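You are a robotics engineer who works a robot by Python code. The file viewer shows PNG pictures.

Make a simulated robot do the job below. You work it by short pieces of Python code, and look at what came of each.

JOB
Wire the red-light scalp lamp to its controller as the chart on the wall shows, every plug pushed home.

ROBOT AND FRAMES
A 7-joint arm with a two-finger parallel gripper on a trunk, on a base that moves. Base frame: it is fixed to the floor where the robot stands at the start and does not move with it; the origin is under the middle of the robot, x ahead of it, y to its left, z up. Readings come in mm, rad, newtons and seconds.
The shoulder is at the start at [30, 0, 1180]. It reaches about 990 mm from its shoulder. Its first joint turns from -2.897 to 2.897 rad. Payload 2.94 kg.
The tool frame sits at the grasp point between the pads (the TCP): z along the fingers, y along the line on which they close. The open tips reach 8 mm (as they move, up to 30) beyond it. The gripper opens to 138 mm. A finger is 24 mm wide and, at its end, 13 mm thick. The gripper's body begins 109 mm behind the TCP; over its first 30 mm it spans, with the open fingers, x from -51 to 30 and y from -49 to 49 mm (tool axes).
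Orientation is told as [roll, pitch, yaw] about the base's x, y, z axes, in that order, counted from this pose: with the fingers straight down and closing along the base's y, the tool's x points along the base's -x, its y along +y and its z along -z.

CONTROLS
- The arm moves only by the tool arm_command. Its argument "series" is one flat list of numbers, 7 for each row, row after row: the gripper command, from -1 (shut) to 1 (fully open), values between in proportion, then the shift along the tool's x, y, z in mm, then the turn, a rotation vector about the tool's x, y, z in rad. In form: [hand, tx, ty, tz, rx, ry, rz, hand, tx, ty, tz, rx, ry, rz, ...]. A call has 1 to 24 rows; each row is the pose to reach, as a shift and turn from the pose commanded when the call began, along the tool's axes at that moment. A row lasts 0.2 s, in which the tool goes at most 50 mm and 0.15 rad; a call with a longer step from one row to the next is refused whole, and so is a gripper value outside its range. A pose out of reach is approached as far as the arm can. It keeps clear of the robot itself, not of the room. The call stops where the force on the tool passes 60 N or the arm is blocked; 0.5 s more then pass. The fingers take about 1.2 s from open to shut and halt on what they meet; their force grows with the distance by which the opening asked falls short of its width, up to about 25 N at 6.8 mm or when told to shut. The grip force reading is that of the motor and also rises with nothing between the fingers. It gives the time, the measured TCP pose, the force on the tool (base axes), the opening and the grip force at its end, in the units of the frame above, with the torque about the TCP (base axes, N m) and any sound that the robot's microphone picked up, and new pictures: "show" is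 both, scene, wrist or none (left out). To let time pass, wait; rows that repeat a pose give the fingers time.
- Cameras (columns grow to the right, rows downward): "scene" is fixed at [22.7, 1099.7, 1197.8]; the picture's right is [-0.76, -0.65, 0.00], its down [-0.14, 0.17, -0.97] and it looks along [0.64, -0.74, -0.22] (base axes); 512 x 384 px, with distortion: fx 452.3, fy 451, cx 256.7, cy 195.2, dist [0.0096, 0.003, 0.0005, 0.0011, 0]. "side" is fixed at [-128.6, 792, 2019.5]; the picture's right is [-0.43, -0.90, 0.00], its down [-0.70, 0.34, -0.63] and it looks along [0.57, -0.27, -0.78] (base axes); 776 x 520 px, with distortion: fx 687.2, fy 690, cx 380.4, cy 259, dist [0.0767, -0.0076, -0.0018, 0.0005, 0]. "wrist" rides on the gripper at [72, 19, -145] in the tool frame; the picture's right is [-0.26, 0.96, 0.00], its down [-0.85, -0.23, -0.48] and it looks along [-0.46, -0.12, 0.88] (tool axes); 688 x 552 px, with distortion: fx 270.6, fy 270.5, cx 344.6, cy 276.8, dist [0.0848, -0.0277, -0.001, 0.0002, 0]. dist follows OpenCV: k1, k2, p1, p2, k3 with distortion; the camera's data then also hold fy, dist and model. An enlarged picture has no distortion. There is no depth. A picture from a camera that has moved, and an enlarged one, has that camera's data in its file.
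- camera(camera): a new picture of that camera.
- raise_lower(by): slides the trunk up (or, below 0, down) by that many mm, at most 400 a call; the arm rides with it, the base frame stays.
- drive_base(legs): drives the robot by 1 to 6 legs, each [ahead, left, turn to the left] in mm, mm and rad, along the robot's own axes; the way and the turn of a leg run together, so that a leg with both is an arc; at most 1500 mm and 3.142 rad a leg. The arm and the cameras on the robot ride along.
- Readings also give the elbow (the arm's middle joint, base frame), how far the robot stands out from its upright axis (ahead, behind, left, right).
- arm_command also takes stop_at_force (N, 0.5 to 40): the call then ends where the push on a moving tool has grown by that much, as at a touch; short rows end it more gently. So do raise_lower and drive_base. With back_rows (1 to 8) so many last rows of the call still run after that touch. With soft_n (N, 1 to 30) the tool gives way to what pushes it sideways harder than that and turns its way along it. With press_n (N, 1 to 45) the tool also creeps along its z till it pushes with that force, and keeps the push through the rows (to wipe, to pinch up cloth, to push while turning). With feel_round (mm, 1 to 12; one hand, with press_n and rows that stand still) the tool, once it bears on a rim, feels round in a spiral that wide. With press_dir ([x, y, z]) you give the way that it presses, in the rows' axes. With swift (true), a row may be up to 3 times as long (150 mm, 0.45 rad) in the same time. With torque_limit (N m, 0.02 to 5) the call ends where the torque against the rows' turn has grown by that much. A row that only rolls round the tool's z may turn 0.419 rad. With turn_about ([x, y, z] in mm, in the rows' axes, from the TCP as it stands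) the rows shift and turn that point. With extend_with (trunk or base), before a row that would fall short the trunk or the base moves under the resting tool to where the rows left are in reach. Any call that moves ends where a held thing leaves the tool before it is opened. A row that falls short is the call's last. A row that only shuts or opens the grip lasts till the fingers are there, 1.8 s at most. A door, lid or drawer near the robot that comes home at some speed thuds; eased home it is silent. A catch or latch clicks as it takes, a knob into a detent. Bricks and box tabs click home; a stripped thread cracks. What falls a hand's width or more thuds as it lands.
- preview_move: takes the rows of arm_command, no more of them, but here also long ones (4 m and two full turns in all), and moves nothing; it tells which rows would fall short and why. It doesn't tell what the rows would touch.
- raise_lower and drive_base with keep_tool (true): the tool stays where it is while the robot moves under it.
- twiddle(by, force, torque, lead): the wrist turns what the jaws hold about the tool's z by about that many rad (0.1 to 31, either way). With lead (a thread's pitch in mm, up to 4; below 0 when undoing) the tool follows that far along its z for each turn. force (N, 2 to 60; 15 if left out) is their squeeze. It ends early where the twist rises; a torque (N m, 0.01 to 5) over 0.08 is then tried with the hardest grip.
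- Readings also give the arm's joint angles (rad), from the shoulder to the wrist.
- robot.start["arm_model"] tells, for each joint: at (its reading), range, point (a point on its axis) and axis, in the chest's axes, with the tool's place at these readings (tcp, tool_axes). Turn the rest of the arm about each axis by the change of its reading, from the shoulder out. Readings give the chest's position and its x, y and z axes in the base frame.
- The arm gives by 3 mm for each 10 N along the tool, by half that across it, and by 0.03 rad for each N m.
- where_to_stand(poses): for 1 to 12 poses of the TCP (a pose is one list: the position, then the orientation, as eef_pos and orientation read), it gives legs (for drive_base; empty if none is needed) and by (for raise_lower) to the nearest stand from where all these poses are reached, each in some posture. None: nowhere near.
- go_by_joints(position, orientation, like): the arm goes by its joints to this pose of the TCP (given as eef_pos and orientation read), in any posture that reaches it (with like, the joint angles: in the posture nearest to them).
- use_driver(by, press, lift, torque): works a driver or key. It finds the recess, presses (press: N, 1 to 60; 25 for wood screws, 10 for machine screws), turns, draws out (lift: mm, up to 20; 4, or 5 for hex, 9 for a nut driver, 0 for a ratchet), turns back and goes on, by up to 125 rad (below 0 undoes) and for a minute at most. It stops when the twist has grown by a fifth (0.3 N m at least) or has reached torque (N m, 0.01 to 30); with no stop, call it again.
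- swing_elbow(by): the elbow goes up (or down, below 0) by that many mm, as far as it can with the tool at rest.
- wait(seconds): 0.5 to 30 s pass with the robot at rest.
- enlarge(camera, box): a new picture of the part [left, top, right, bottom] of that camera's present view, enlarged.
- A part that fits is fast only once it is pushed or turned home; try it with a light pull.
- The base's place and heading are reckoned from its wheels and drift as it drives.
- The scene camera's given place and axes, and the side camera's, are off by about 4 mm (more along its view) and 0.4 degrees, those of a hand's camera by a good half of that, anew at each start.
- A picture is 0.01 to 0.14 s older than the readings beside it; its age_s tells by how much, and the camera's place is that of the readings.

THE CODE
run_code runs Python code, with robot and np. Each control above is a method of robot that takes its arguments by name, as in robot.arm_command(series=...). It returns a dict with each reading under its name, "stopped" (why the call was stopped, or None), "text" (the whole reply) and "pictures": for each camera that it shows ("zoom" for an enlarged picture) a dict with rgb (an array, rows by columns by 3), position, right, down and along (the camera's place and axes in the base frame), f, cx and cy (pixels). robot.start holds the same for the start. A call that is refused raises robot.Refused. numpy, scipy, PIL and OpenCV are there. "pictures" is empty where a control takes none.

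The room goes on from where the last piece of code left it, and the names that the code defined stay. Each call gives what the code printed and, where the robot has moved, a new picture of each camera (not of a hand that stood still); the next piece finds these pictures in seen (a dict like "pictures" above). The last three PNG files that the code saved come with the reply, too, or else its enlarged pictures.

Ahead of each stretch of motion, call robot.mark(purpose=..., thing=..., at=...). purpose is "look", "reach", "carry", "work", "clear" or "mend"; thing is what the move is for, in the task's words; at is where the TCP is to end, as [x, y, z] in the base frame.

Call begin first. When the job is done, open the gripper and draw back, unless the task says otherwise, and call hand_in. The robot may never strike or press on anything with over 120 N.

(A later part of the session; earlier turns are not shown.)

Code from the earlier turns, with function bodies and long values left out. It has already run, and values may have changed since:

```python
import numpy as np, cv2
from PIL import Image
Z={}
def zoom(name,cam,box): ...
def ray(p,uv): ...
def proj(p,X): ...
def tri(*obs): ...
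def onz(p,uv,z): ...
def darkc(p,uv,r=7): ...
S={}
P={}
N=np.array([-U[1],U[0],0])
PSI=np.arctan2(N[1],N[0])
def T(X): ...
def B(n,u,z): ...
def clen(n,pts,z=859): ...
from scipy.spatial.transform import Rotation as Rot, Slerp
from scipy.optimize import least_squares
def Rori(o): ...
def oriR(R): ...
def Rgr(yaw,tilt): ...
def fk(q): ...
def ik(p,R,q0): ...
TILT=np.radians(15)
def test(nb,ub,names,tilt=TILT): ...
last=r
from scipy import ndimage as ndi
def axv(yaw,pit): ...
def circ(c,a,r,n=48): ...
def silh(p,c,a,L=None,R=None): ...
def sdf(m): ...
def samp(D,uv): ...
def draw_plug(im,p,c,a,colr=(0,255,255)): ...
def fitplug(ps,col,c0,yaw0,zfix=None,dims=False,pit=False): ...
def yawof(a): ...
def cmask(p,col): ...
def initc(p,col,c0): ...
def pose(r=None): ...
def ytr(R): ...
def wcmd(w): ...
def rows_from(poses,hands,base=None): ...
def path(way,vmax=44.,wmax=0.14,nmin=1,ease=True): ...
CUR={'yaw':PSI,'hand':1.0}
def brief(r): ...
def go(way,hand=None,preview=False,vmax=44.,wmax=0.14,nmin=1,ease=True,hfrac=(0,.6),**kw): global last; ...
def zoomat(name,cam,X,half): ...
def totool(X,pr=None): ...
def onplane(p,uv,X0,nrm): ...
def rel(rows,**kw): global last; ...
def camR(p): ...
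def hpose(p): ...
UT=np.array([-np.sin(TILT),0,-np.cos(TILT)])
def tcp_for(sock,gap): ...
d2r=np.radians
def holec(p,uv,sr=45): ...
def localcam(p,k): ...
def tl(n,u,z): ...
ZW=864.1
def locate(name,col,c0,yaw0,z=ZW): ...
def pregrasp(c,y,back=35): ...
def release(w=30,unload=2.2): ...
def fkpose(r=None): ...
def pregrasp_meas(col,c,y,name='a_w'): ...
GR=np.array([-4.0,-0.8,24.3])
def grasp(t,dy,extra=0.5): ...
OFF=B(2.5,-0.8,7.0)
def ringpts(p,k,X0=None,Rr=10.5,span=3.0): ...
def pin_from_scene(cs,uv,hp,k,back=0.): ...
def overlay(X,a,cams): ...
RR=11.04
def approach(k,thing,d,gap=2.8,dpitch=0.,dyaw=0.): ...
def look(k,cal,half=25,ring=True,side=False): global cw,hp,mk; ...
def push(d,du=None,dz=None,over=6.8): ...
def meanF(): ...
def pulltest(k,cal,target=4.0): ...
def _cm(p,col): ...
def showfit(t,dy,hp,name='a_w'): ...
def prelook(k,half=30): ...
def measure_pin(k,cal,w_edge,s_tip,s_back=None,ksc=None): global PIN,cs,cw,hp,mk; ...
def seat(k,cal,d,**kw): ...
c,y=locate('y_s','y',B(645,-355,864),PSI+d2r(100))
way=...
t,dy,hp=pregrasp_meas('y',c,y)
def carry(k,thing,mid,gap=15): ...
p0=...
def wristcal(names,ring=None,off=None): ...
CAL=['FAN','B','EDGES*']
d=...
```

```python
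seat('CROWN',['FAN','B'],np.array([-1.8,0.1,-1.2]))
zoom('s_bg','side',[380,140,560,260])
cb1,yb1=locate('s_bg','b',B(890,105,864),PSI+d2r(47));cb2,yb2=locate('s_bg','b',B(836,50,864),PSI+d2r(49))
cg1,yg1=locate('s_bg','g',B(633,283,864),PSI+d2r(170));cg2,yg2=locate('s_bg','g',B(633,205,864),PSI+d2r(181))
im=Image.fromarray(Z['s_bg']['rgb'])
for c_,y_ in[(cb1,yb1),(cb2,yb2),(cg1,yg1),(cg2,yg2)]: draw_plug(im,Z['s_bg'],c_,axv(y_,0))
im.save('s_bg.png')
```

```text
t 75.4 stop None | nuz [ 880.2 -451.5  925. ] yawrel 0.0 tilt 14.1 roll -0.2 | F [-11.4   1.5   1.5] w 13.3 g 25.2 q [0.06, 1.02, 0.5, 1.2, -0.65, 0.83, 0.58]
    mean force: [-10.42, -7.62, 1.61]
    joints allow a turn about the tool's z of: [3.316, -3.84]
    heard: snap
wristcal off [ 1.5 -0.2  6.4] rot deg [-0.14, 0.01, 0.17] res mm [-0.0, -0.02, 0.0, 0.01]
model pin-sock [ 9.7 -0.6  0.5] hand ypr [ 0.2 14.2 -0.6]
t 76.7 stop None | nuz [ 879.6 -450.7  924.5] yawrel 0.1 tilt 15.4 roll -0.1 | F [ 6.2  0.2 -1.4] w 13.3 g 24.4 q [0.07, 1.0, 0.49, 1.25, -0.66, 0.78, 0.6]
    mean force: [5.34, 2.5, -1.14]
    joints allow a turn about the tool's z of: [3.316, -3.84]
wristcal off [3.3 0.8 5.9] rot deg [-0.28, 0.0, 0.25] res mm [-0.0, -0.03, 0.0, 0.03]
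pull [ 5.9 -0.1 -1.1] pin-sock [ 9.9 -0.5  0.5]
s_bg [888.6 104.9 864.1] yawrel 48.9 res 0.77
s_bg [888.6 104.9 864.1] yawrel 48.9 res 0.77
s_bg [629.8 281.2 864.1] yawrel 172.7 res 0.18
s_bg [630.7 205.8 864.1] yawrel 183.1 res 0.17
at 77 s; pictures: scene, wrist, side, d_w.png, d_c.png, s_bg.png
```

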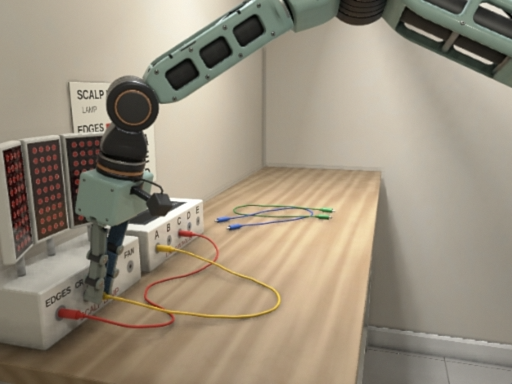

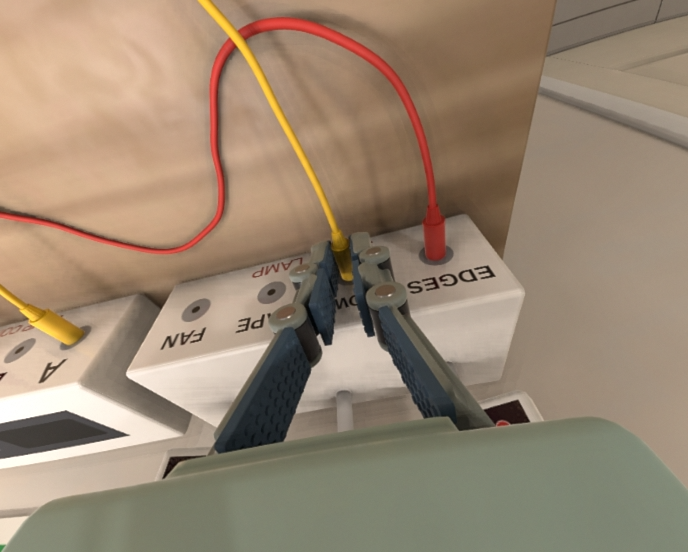

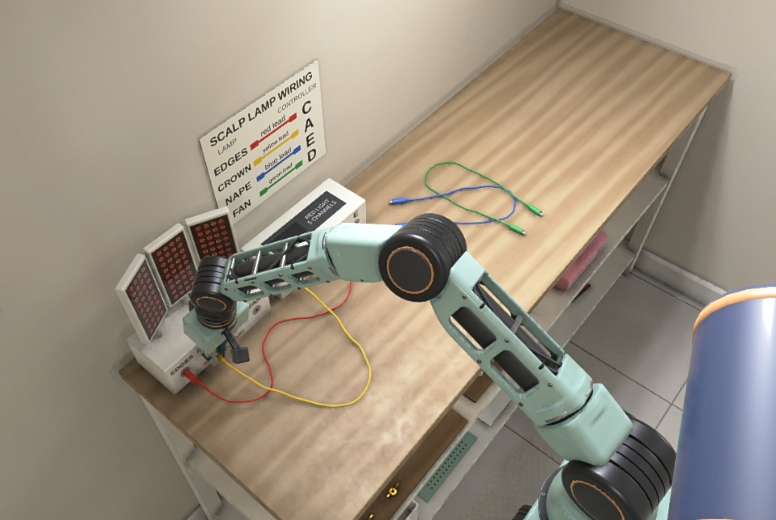

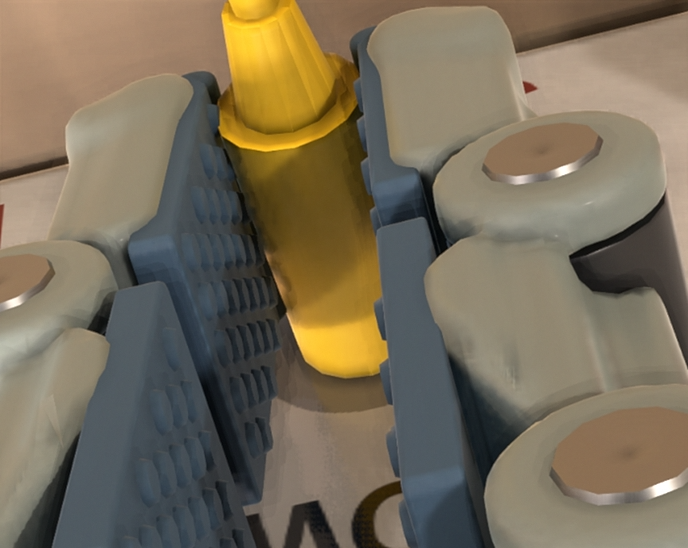

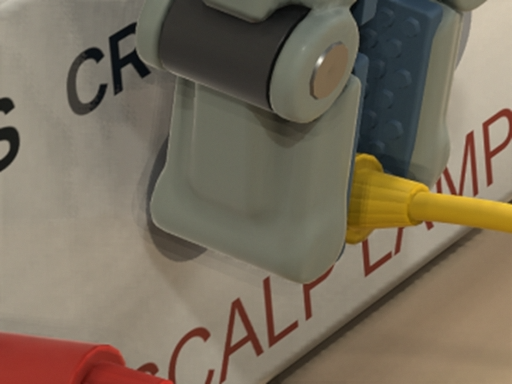

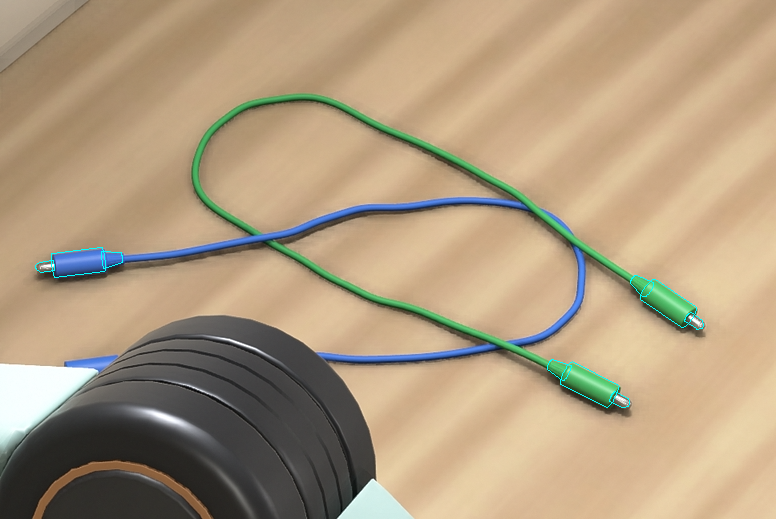

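```python
p0,_=pose()
robot.mark(purpose='clear',thing='yellow lead plug in socket CROWN',at=(p0+B(-70,0,70)).tolist())
release(unload=3.0)
go([(p0+B(-14,0,38),PSI,TILT),(p0+B(-70,10,70),PSI+d2r(8),TILT)],show='none')
cb2=(P['b2tip']+P['b2back'])/2;cb2[2]=ZW;yb2=PSI+d2r(49.5)
robot.mark(purpose='reach',thing='blue lead plug',at=pregrasp(cb2,yb2,0).tolist())
last=robot.drive_base(legs=[[14,-235,0]]);brief(last);print(last['robot x, y, heading'])
mk,x=wristcal(['B','D','E','FAN'])
```

```text
t 77.5 stop None | nuz [ 879.5 -451.   924.7] yawrel 0.2 tilt 15.0 roll -0.3 | F [-0.8  0.2  0.3] w 30.1 g 0.0 q [0.06, 1.01, 0.49, 1.23, -0.66, 0.8, 0.59]
    joints allow a turn about the tool's z of: [3.316, -3.84]
t 78.8 stop None | nuz [ 810.4 -439.2  993.9] yawrel 7.6 tilt 15.2 roll 0.2 | F [-0.4  0.2 -0.8] w 30.1 g 0.0 q [0.22, 0.74, 0.6, 1.57, -0.62, 0.74, 0.49]
    joints allow a turn about the tool's z of: [3.665, -3.84]
t 81.7 stop None | nuz [ 826.  -205.6  993.1] yawrel 8.3 tilt 15.1 roll 0.2 | F [ 0.7  0.1 -1.1] w 30.1 g 0.0 q [0.22, 0.74, 0.61, 1.57, -0.62, 0.74, 0.48]
[134.5, 160.7, 0.433]
wristcal off [ 3.2 -5.6  6.4] rot deg [0.58, -0.01, 0.93] res mm [-0.66, -0.41, 0.65, 0.06, -0.22, 0.14, 0.19, 0.17]
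at 82 s; pictures: scene, wrist, side, 317_zoom.png, 318_zoom.png, 319_zoom.png
```

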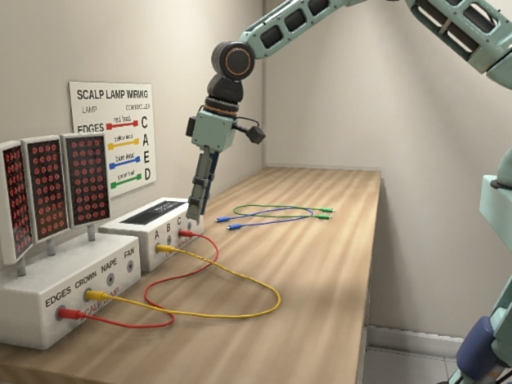

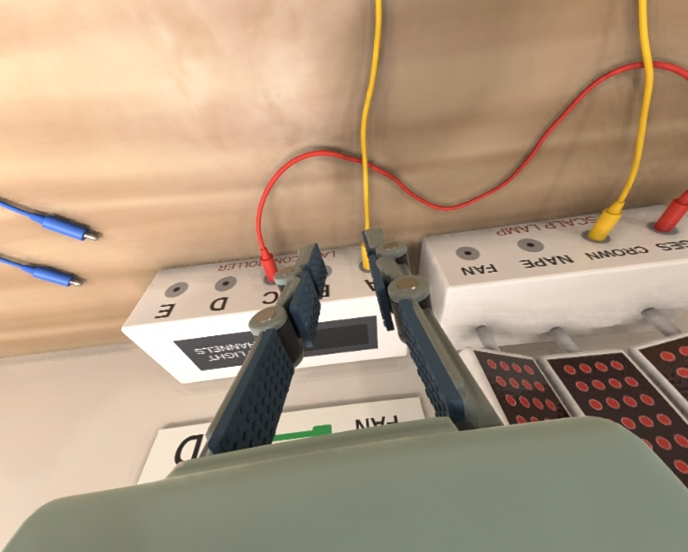

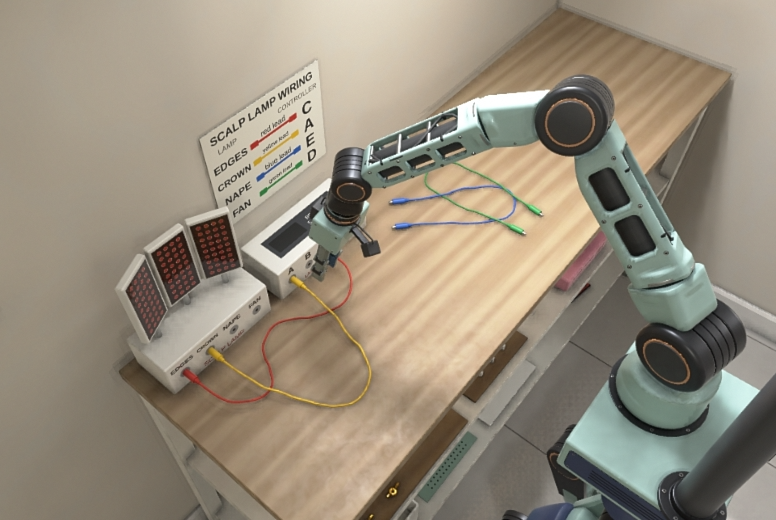

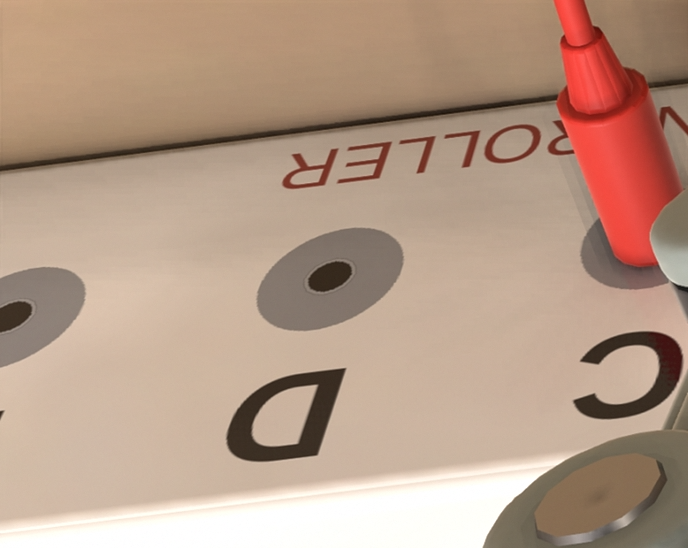

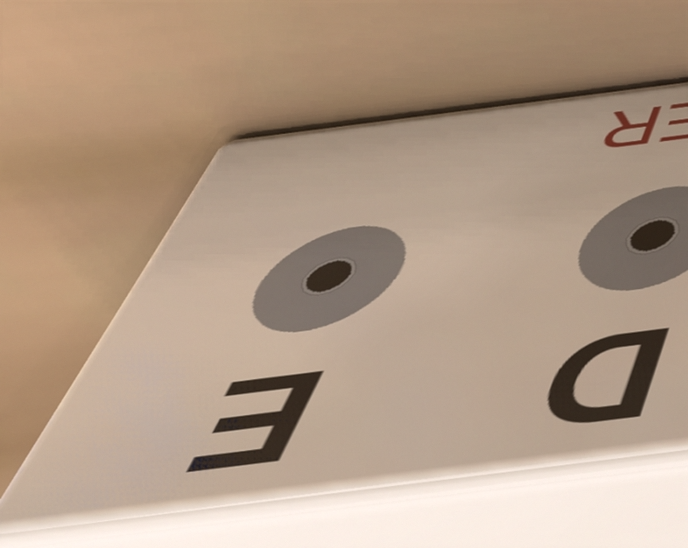

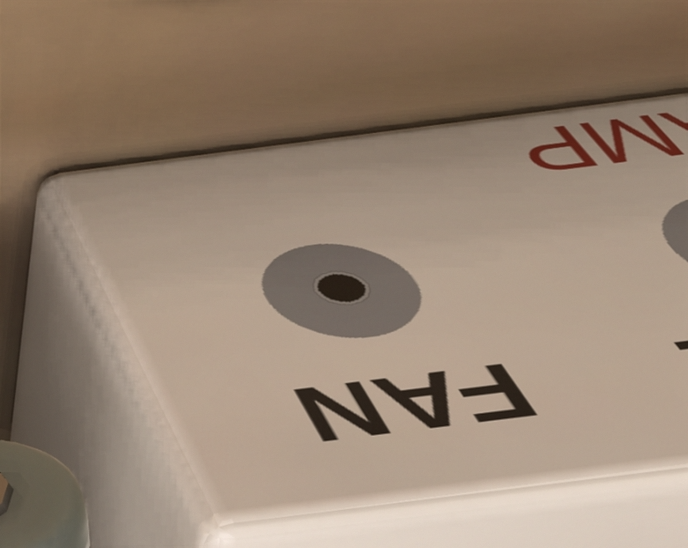

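```python
mk,x=wristcal(['D','E','FAN','NAPE'])
zoom('s_b','side',[380,185,440,240])
def _cm(p,col):
    h=cv2.cvtColor(cv2.GaussianBlur(p['rgb'],(0,0),0.7),cv2.COLOR_RGB2HSV).astype(int);H,Sa,V=h[...,0],h[...,1],h[...,2]
    if col=='r': m=((H<6)|(H>170))&(Sa>105)&(V>45)
    if col=='y': m=((H>=18)&(H<34)&(Sa>140)&(V>60))|((H>=21)&(H<34)&(Sa>105)&(V>150))
    if col=='b': m=(H>=106)&(H<125)&(Sa>80)&((V>110)|((Sa>130)&(V>60)))
    if col=='g': m=(H>=45)&(H<80)&(Sa>70)&(V>35)
    return ndi.binary_closing(m,iterations=1)
c,y=locate('s_b','b',cb2,yb2);cb1,yb1=locate('s_b','b',B(890,105,864),PSI+d2r(47))
OFF=x[:3].copy();OFFP=OFF+B(0,0,4.7-OFF[2]);print(T(OFF))
p0,_=pose()
way=[(B(805,-60,995),PSI+d2r(30),TILT),(pregrasp(c,y,58),y-d2r(4),TILT),(pregrasp(c,y),y,TILT)]
go(way,show='none')
zoomat('a_w','wrist',c+OFFP+[0,0,5],45);t,dy,hp=pregrasp_meas('b',c,y);showfit(t,dy,hp);zoomat('a_c','scene',c+[0,0,20],50)
```

```text
wristcal off [2.7 0.9 6.9] rot deg [-0.19, -0.0, 0.23] res mm [-0.06, 0.03, 0.04, -0.01, 0.06, 0.0, -0.04, -0.02]
s_b [835.8  48.8 864.1] yawrel 49.5 res 0.60
s_b [888.6 104.6 864.1] yawrel 49.0 res 0.48
[2.7 0.9 6.9]
t 84.0 stop None | nuz [824.6  64.6 926.5] yawrel 49.6 tilt 15.0 roll -0.2 | F [-0.1 -0.4  0.9] w 30.1 g 0.0 q [0.84, 1.08, 0.86, 1.35, -0.64, 0.91, -0.84]
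    joints allow a turn about the tool's z of: [4.712, -2.443]
z cam/eef/fk [927.  926.5] 925.8
a_w [841.9  52.5 868.9] yawrel 49.0 res 0.20
plug in tool [-4.2 -3.4 61.4] dyaw -0.3
at 84 s; pictures: scene, wrist, side, s_b.png, a_w.png, a_c.png
```

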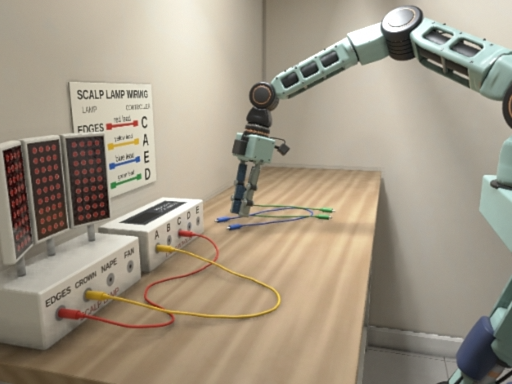

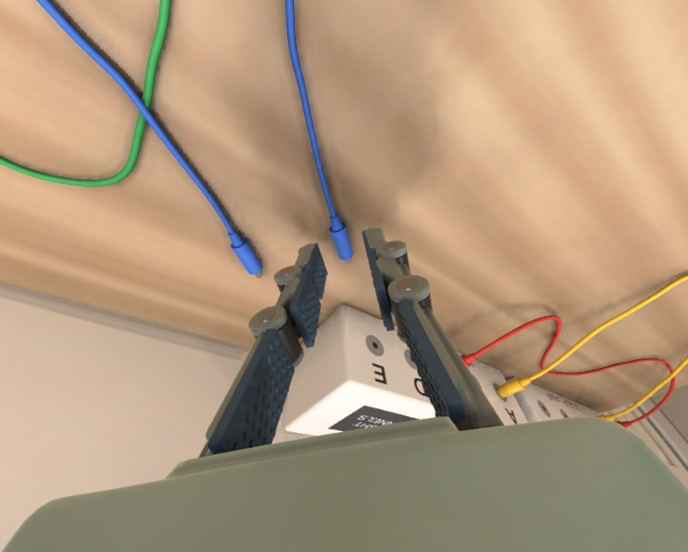

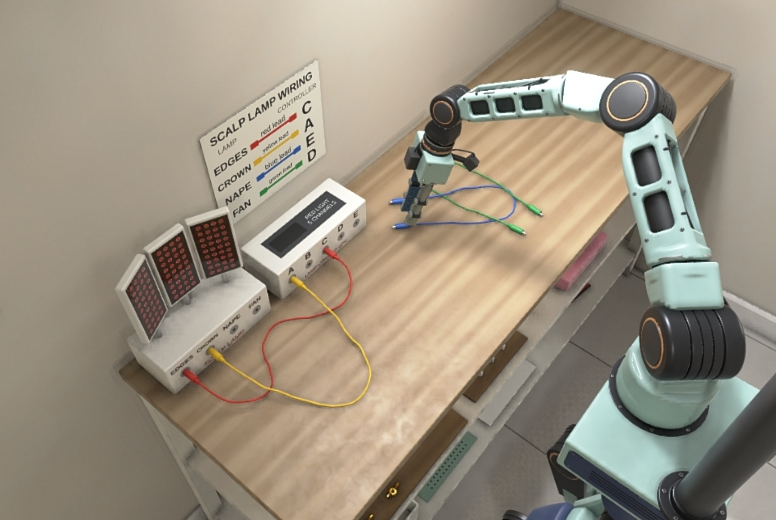

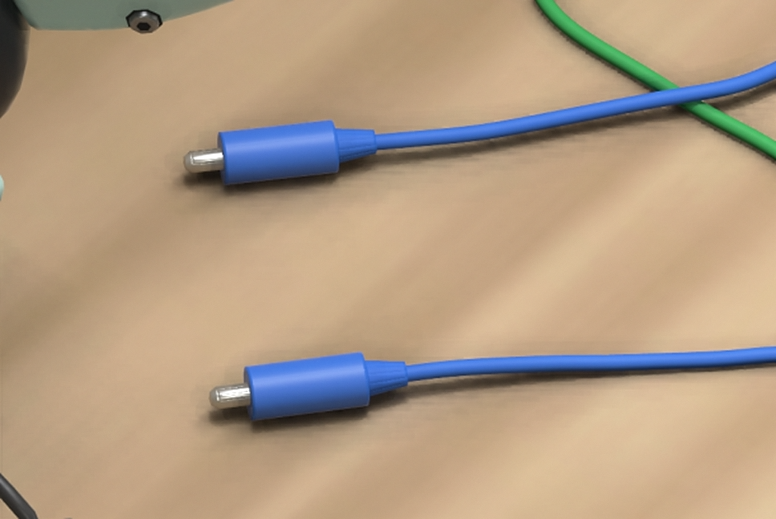

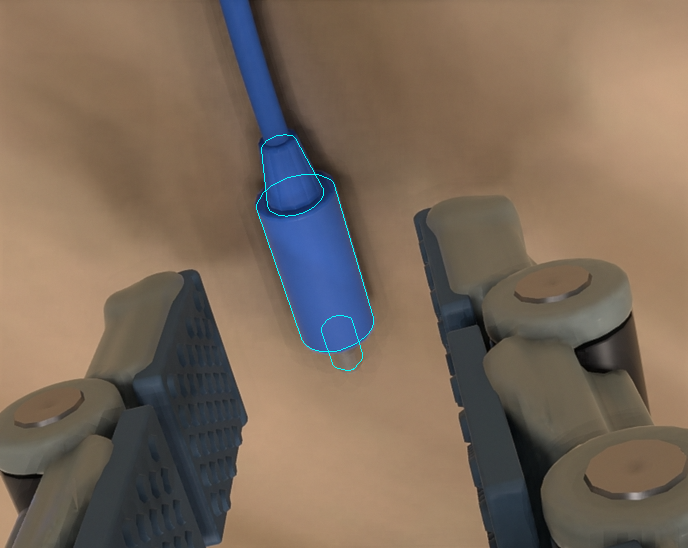

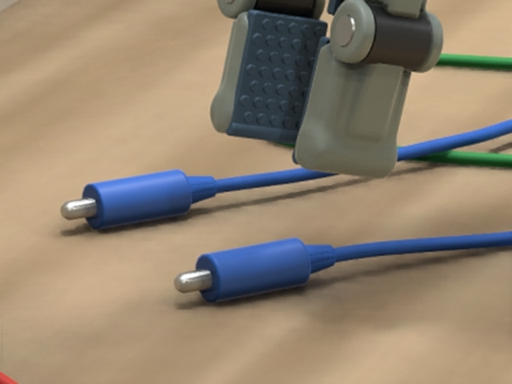

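```python
grasp(t,dy,0.7)
if 11.5<last['width']<14.5:
    PIN=np.array([-25.8,-0.2,29.3]);p0,_=pose()
    robot.mark(purpose='carry',thing='blue lead plug to controller socket E',at=tcp_for('E',0).tolist())
    tgt=tcp_for('E',15)
    go([(p0+B(-2,-8,28),PSI+d2r(43),TILT),(tgt+B(-20,10,8),PSI+d2r(10),TILT),(tgt,PSI,TILT)],show='none');prelook('E')
```

```text
t 85.1 stop None | nuz [834.2  60.4 892.4] yawrel 49.5 tilt 15.0 roll -0.2 | F [-0.3  1.6  3. ] w 29.8 g 0.0 q [0.82, 1.15, 0.85, 1.32, -0.69, 0.87, -0.82]
    joints allow a turn about the tool's z of: [4.712, -2.443]
t 86.6 stop None | nuz [833.8  58.6 891.2] yawrel 49.0 tilt 15.0 roll 0.0 | F [-0.4 -2.   3.7] w 13.1 g 24.7 q [0.81, 1.15, 0.85, 1.32, -0.68, 0.87, -0.81]
    mean force: [-0.41, 1.04, 2.82]
    joints allow a turn about the tool's z of: [4.712, -2.443]
t 88.6 stop None | nuz [854. -31. 924.] yawrel 0.2 tilt 15.0 roll 0.2 | F [ 0.2 -0.8 -0.6] w 13.1 g 24.9 q [0.43, 0.89, 0.49, 1.49, -0.58, 0.64, 0.29]
    joints allow a turn about the tool's z of: [3.84, -3.665]
at 89 s; pictures: scene, wrist, side, d_w.png, d_c.png, d_s.png
```

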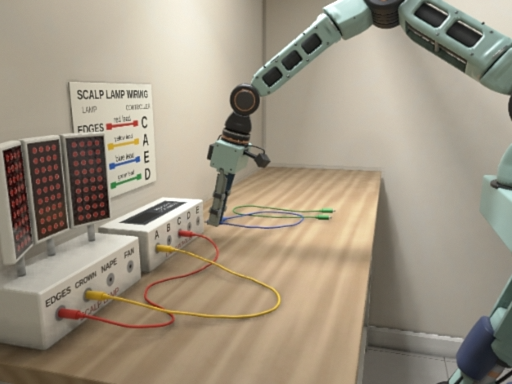

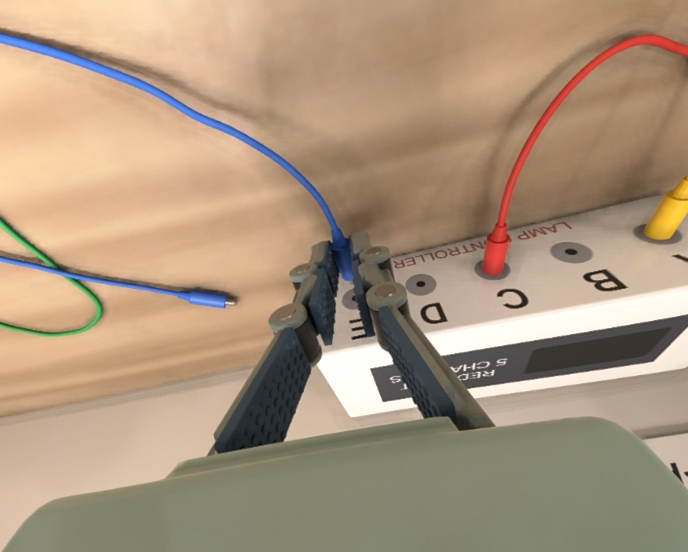

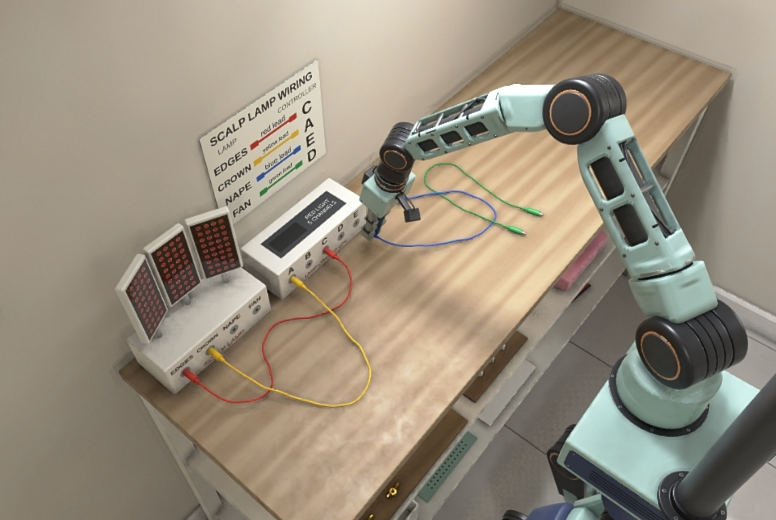

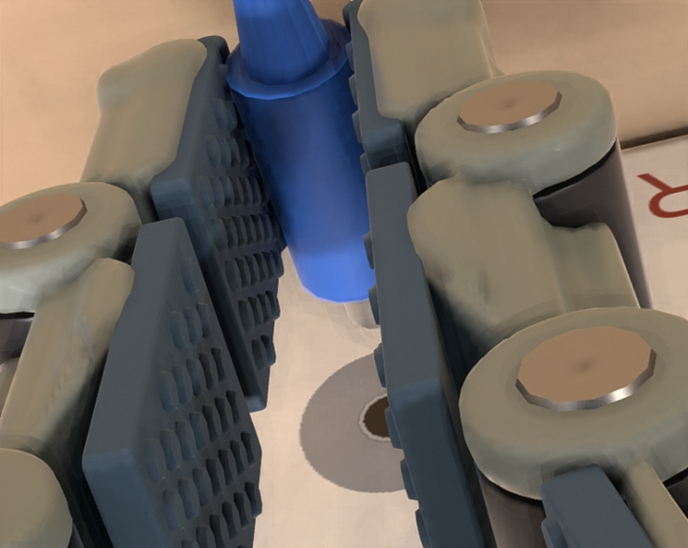

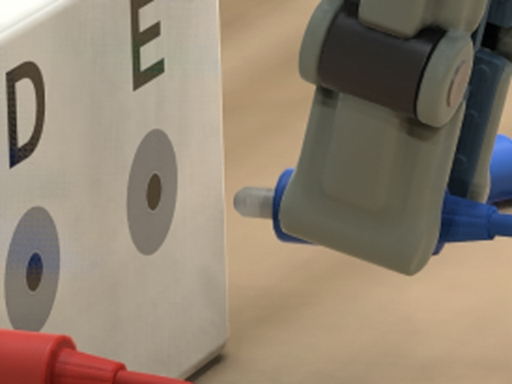

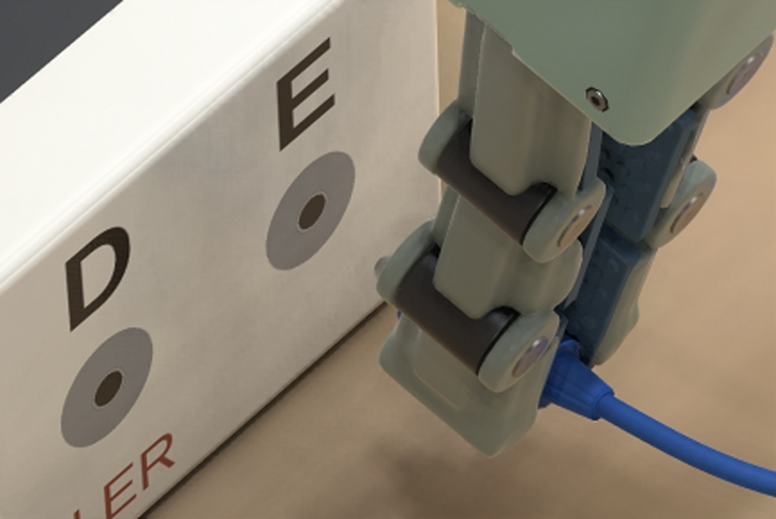

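```python
CAL=['D','B']
d=measure_pin('E',CAL,(347,308),(234,201),(495,221))
if abs(d[1])<4 and abs(d[2])<4 and -20<d[0]<-8:
    approach('E','blue lead plug into controller socket E',d)
    d=look('E',CAL)
```

```text
rings [('E_ring', 35, 0.04)]
wristcal off [2.3 0.5 8.6] rot deg [-0.21, -0.05, 0.38] res mm [-0.02, -0.04, 0.0, -0.0]
pin-sock [-15.8  -1.9   0.1] in tool [-24.6  -0.1  26.9] hand ypr [ 0.7 15.  -0.1]
axis deg [57.3 -1.4  0. ] 47.7
t 89.6 stop None | nuz [868.5 -28.2 923.4] yawrel 0.3 tilt 15.0 roll 0.2 | F [-0.5 -0.3  0. ] w 13.1 g 24.3 q [0.43, 0.92, 0.51, 1.43, -0.59, 0.67, 0.28]
    joints allow a turn about the tool's z of: [3.665, -3.491]
rings [('E_ring', 14, 0.03)]
wristcal off [1.2 0.7 7.6] rot deg [-0.18, -0.02, 0.44] res mm [-0.01, -0.02, -0.0, -0.01]
model pin-sock [-2.7  0.1  0.4] hand ypr [ 0.7 15.1 -0.1]
at 90 s; pictures: scene, wrist, side, o1.png, d_w.png, d_c.png
```

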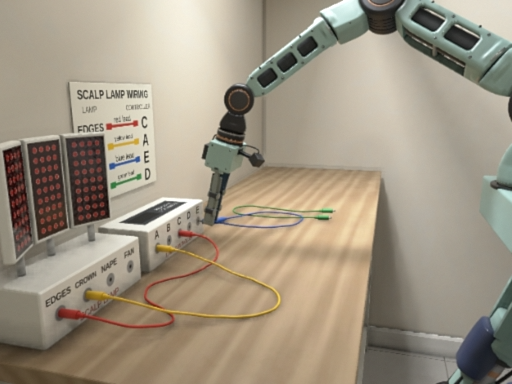

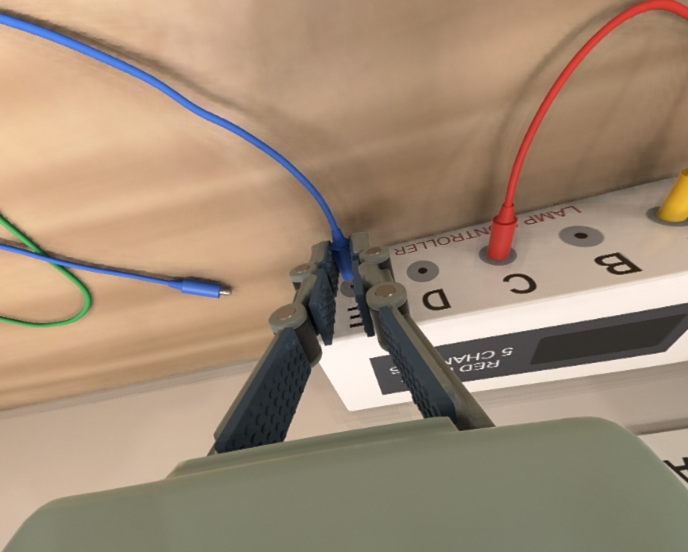

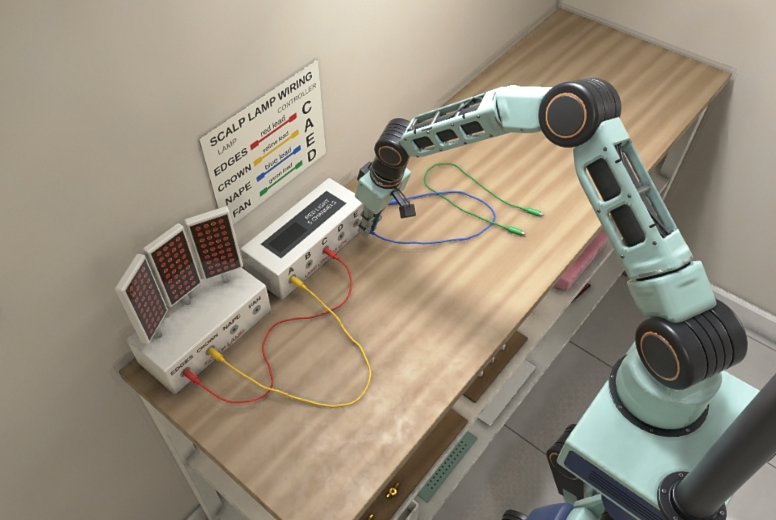

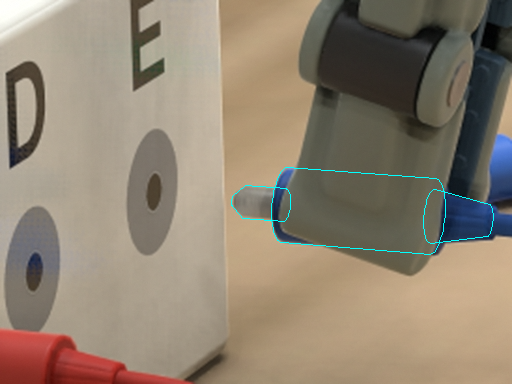

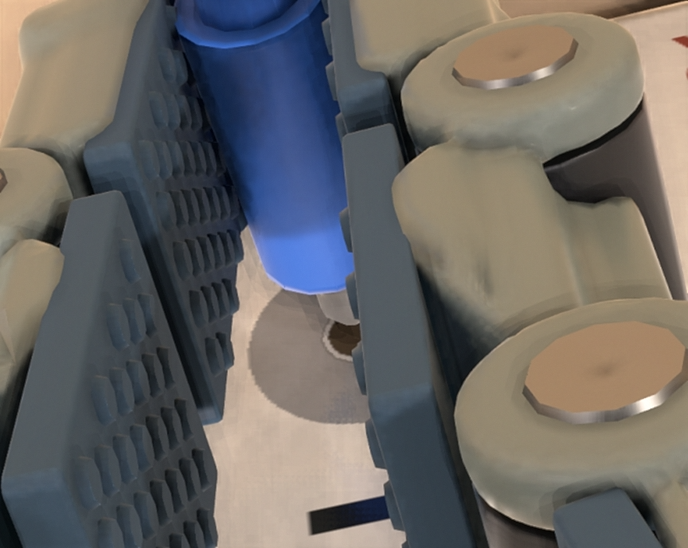

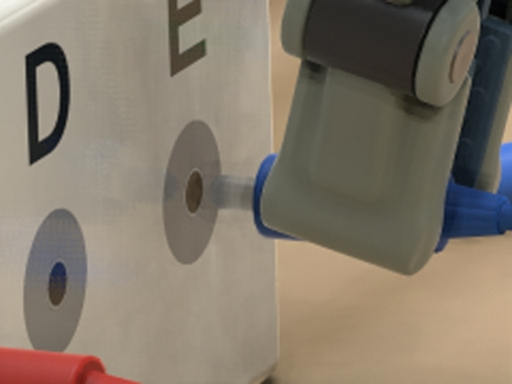

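```python
seat('E',CAL,np.array([-2.6,0.1,0.2]))
zoom('s_bg','side',[400,150,560,260])
cg1,yg1=locate('s_bg','g',B(633,283,864),PSI+d2r(190));cg2,yg2=locate('s_bg','g',B(633,205,864),PSI+d2r(191))
im=Image.fromarray(Z['s_bg']['rgb'])
for c_,y_ in[(cg1,yg1),(cg2,yg2)]: draw_plug(im,Z['s_bg'],c_,axv(y_,0))
im.save('s_bg.png')
```

```text
t 92.9 stop None | nuz [880.  -30.7 925.1] yawrel 0.2 tilt 14.2 roll 0.2 | F [-13.9   0.3   2.6] w 13.1 g 25.1 q [0.41, 0.96, 0.52, 1.34, -0.58, 0.73, 0.25]
    mean force: [-13.21, -5.27, 3.2]
    joints allow a turn about the tool's z of: [3.665, -3.491]
    heard: snap
wristcal off [2.7 1.7 6.7] rot deg [-0.19, 0.0, 0.23] res mm [0.01, 0.04, -0.01, -0.03]
model pin-sock [ 9.5 -0.   0. ] hand ypr [ 0.5 14.2 -0.1]
t 94.2 stop None | nuz [880.2 -29.2 923.1] yawrel 0.4 tilt 15.5 roll 0.3 | F [ 5.9 -0.9 -1.7] w 13.1 g 24.8 q [0.42, 0.94, 0.51, 1.38, -0.59, 0.68, 0.26]
    mean force: [3.91, 3.54, -1.21]
    joints allow a turn about the tool's z of: [3.665, -3.491]
wristcal off [1.8 0.6 7.6] rot deg [-0.29, 0.0, 0.29] res mm [0.02, 0.06, -0.01, -0.05]
pull [ 5.  -1.6 -1.2] pin-sock [ 9.4 -0.   0.2]
s_bg [629.  275.2 864.1] yawrel 194.2 res 0.14
s_bg [630.3 200.3 864.1] yawrel 194.1 res 0.12
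at 94 s; pictures: scene, wrist, side, d_w.png, d_c.png, s_bg.png
```

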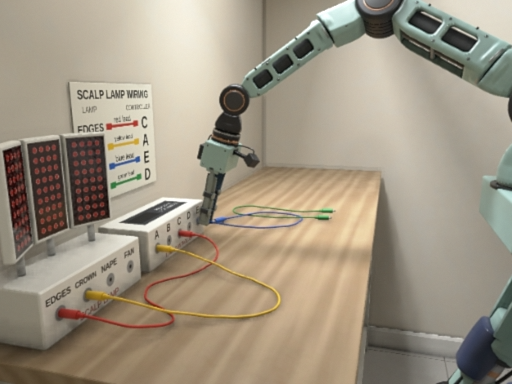

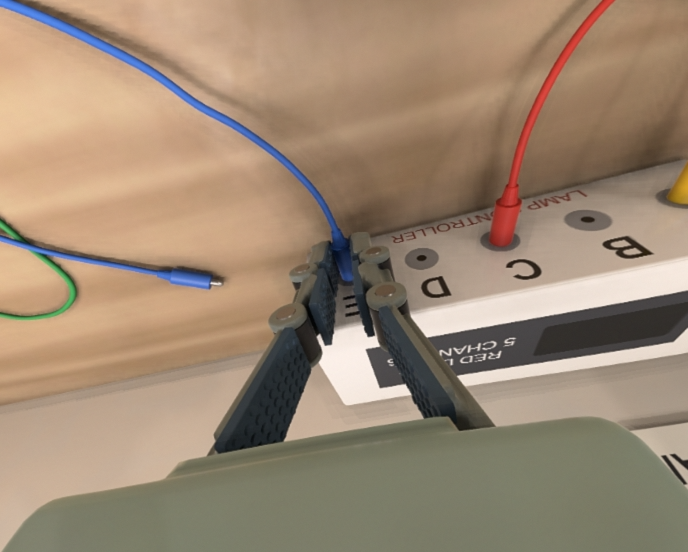

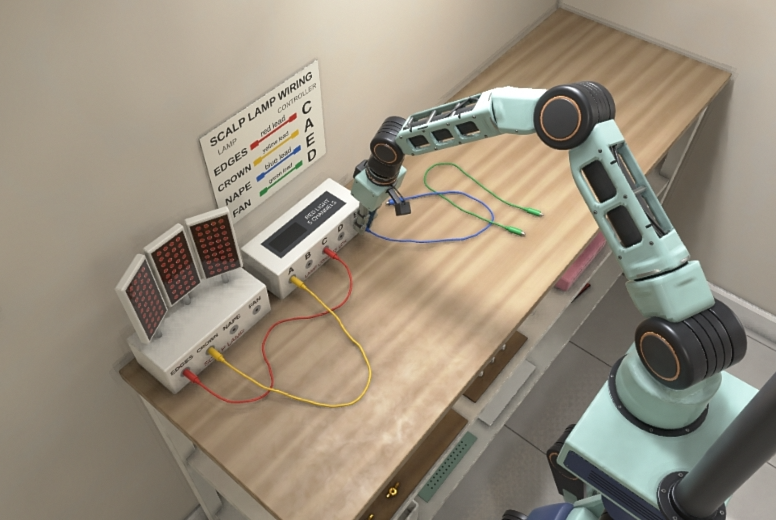

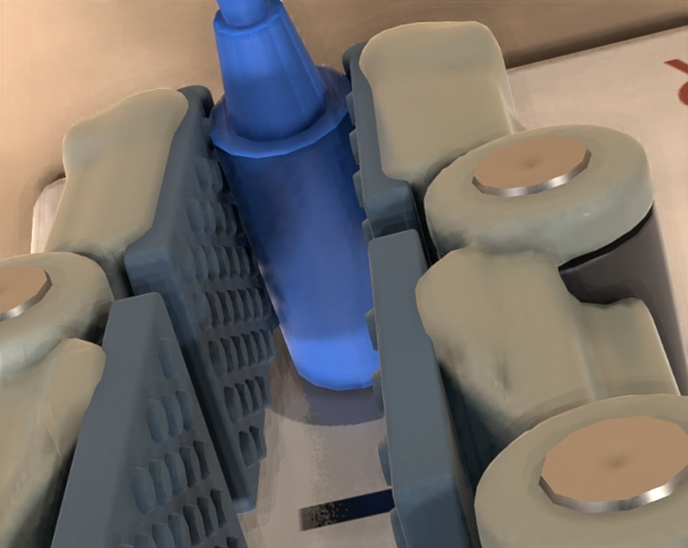

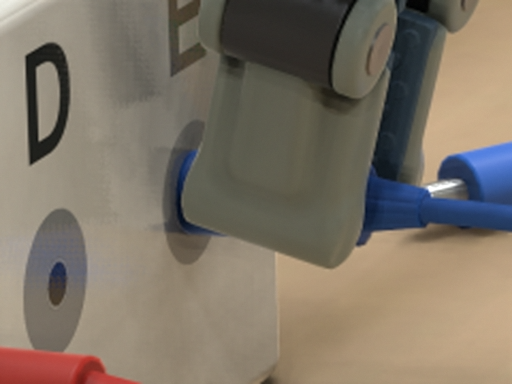

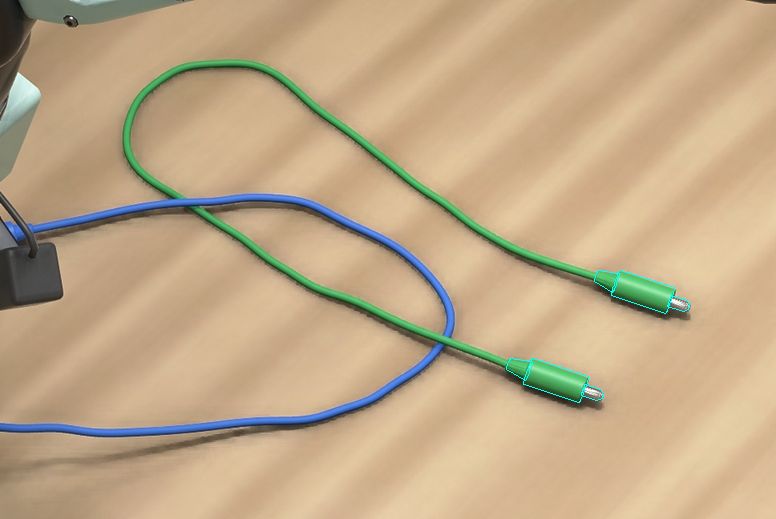

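```python
c,y=cg2,yg2;OFFP=B(4.5,1.5,4.7)
p0,_=pose()
way=[(p0+B(-14,0,38),PSI,TILT),(B(770,80,1000),PSI+d2r(75),TILT),(pregrasp(c,y,62),y-d2r(15),TILT),(pregrasp(c,y),y,TILT)]
ps,_=path(way+[(pregrasp(c,y,0),y,TILT)]);print(len(ps));q_=ps[1::2]+[ps[-1]];print(robot.preview_move(series=rows_from(q_,[wcmd(30)]*len(q_)))['text'])
```

```text
28
would fall short: row 13, 14, 15 (row 13: joint 7 at its end (1 is at the shoulder); short by 3.0 mm and 0.052 rad; another posture of the arm reaches the last pose; with extend_with the robot looks for a place from which the rows are in reach)
at 94 s; pictures: scene, wrist, side
```

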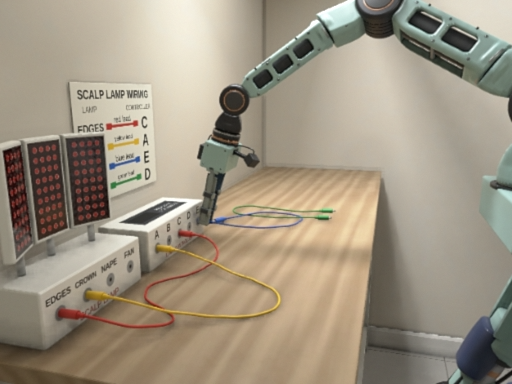

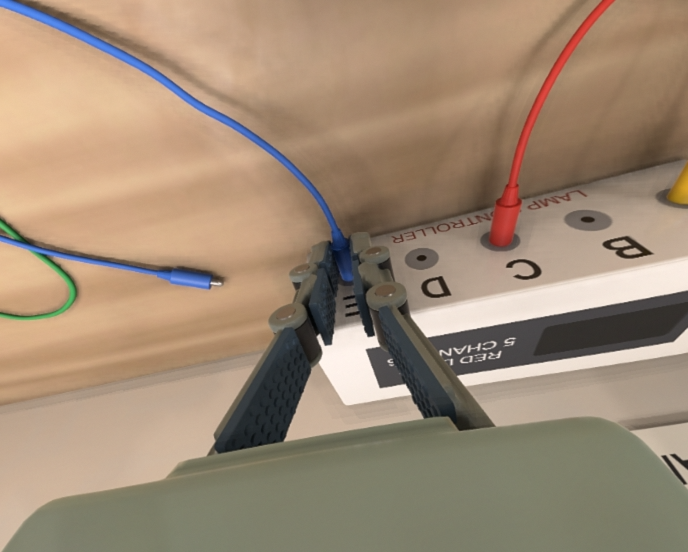

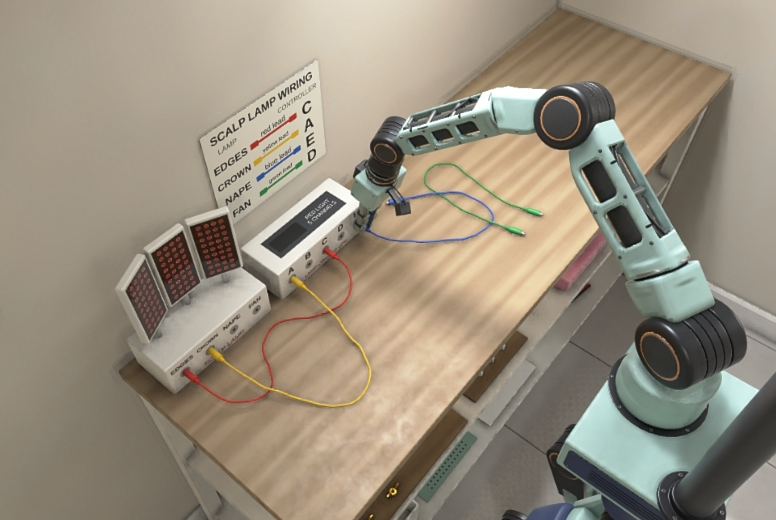

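```python
yh=y-d2r(10)
way=[(p0+B(-14,0,38),PSI,TILT),(B(770,80,1000),PSI+d2r(72),TILT),(pregrasp(c,yh,62),yh-d2r(15),TILT),(pregrasp(c,yh),yh,TILT)]
ps,_=path(way+[(pregrasp(c,yh,0),yh,TILT)]);print(len(ps));q_=ps[1::2]+[ps[-1]];txt=robot.preview_move(series=rows_from(q_,[wcmd(30)]*len(q_)))['text'];print(txt)
if 'every row' in txt:
    robot.mark(purpose='clear',thing='blue lead plug in socket E',at=(p0+B(-12,0,38)).tolist())
    release(w=32,unload=2.6)
    robot.mark(purpose='reach',thing='green lead plug',at=pregrasp(c,yh,0).tolist())
    go(way,show='none')
    zoomat('a_w','wrist',c+OFFP+[0,0,5],45);t,dy,hp=pregrasp_meas('g',c,y);showfit(t,dy,hp);zoomat('a_c','scene',c+[0,0,20],50);zoomat('a_s','scene',S['D']-15*N,45)
```

```text
26
every row is in reach
t 95.1 stop None | nuz [878.8 -28.6 923.8] yawrel 0.4 tilt 15.0 roll 0.2 | F [ 0.6  0.1 -0.1] w 31.6 g 0.1 q [0.42, 0.95, 0.51, 1.37, -0.58, 0.7, 0.26]
    joints allow a turn about the tool's z of: [3.665, -3.491]
t 101.0 stop None | nuz [654.4 200.7 925.7] yawrel -176.1 tilt 15.1 roll -0.1 | F [ 0.1 -0.2  0.7] w 32.0 g 0.0 q [1.21, 1.39, 1.38, 1.44, -1.33, 1.67, -3.01]
    joints allow a turn about the tool's z of: [6.283, 0.0]
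z cam/eef/fk [926.  925.7] 925.9
a_w [635.3 199.4 868.8] yawrel 193.6 res 0.14
plug in tool [-1.6 -1.9 59.8] dyaw 9.9
at 101 s; pictures: scene, wrist, side, a_w.png, a_c.png, a_s.png
```

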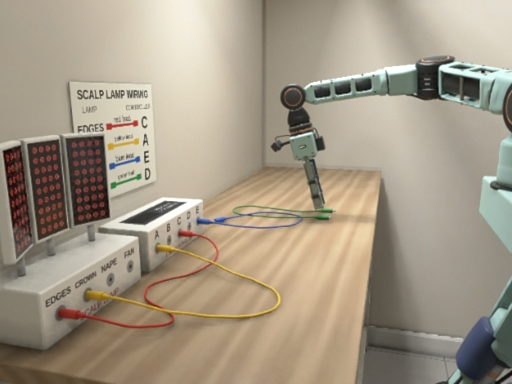

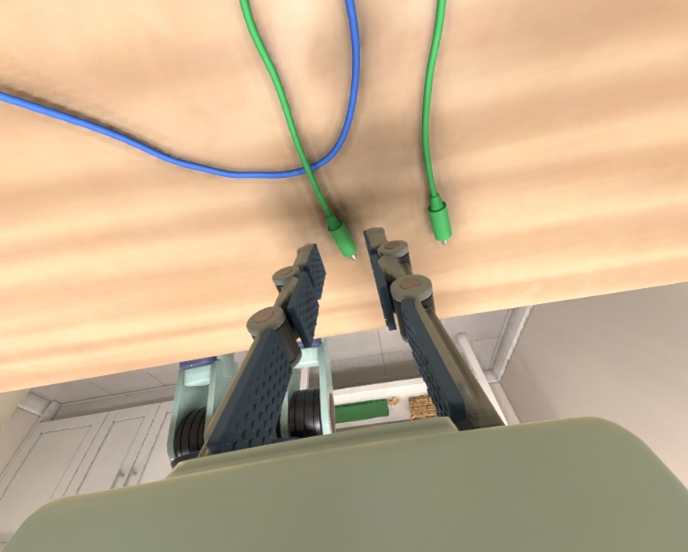

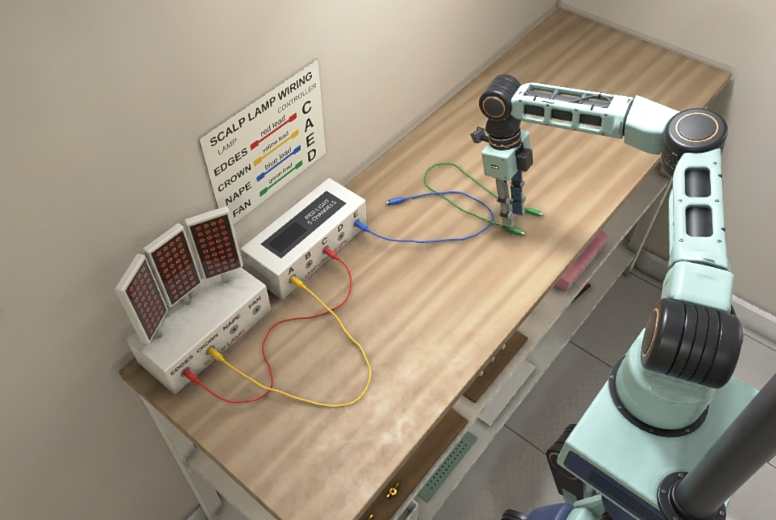

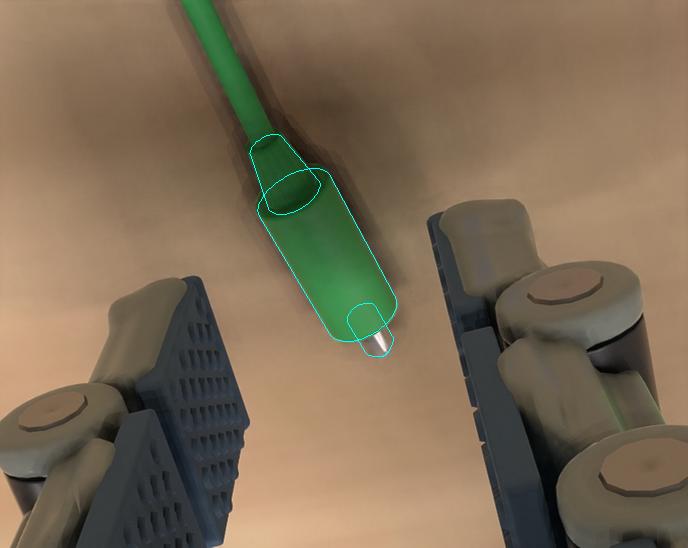

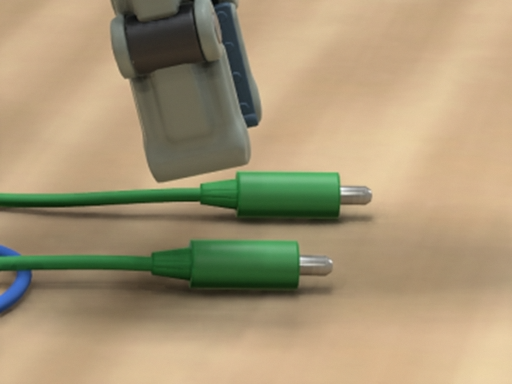

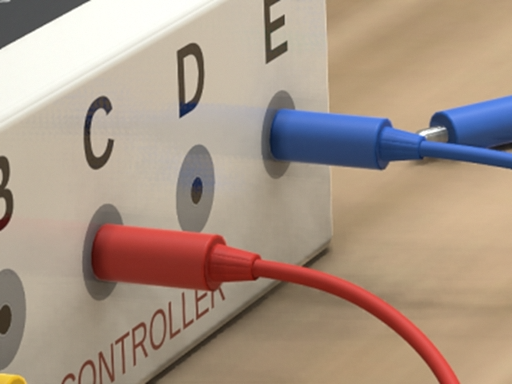

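```python
m=t-GR;txt=robot.preview_move(series=[CUR['hand']]+m.tolist()+(UT*d2r(-1)).tolist())['text'];print(txt)
if 'every row' in txt:
    grasp(t,d2r(-1),0.2)
    zoomat('c_w','wrist',c+OFFP,30);zoomat('c_c','scene',c+[0,0,10],35);zoomat('c_s','side',c+[0,0,10],45)
```

```text
every row is in reach
t 102.2 stop None | nuz [644.9 201.3 893.1] yawrel -176.8 tilt 15.1 roll 0.0 | F [ 0.  -1.3  1.3] w 31.6 g 0.0 q [1.23, 1.45, 1.36, 1.46, -1.38, 1.63, -2.98]
    joints allow a turn about the tool's z of: [6.283, 0.0]
t 103.1 stop None | nuz [645.  201.5 892.8] yawrel -176.8 tilt 15.2 roll 0.0 | F [0.6 0.4 1.8] w 12.2 g 24.8 q [1.22, 1.45, 1.35, 1.46, -1.38, 1.63, -2.99]
    mean force: [0.29, -0.63, 1.41]
    joints allow a turn about the tool's z of: [6.283, 0.0]
at 103 s; pictures: scene, wrist, side, c_w.png, c_c.png, c_s.png
```

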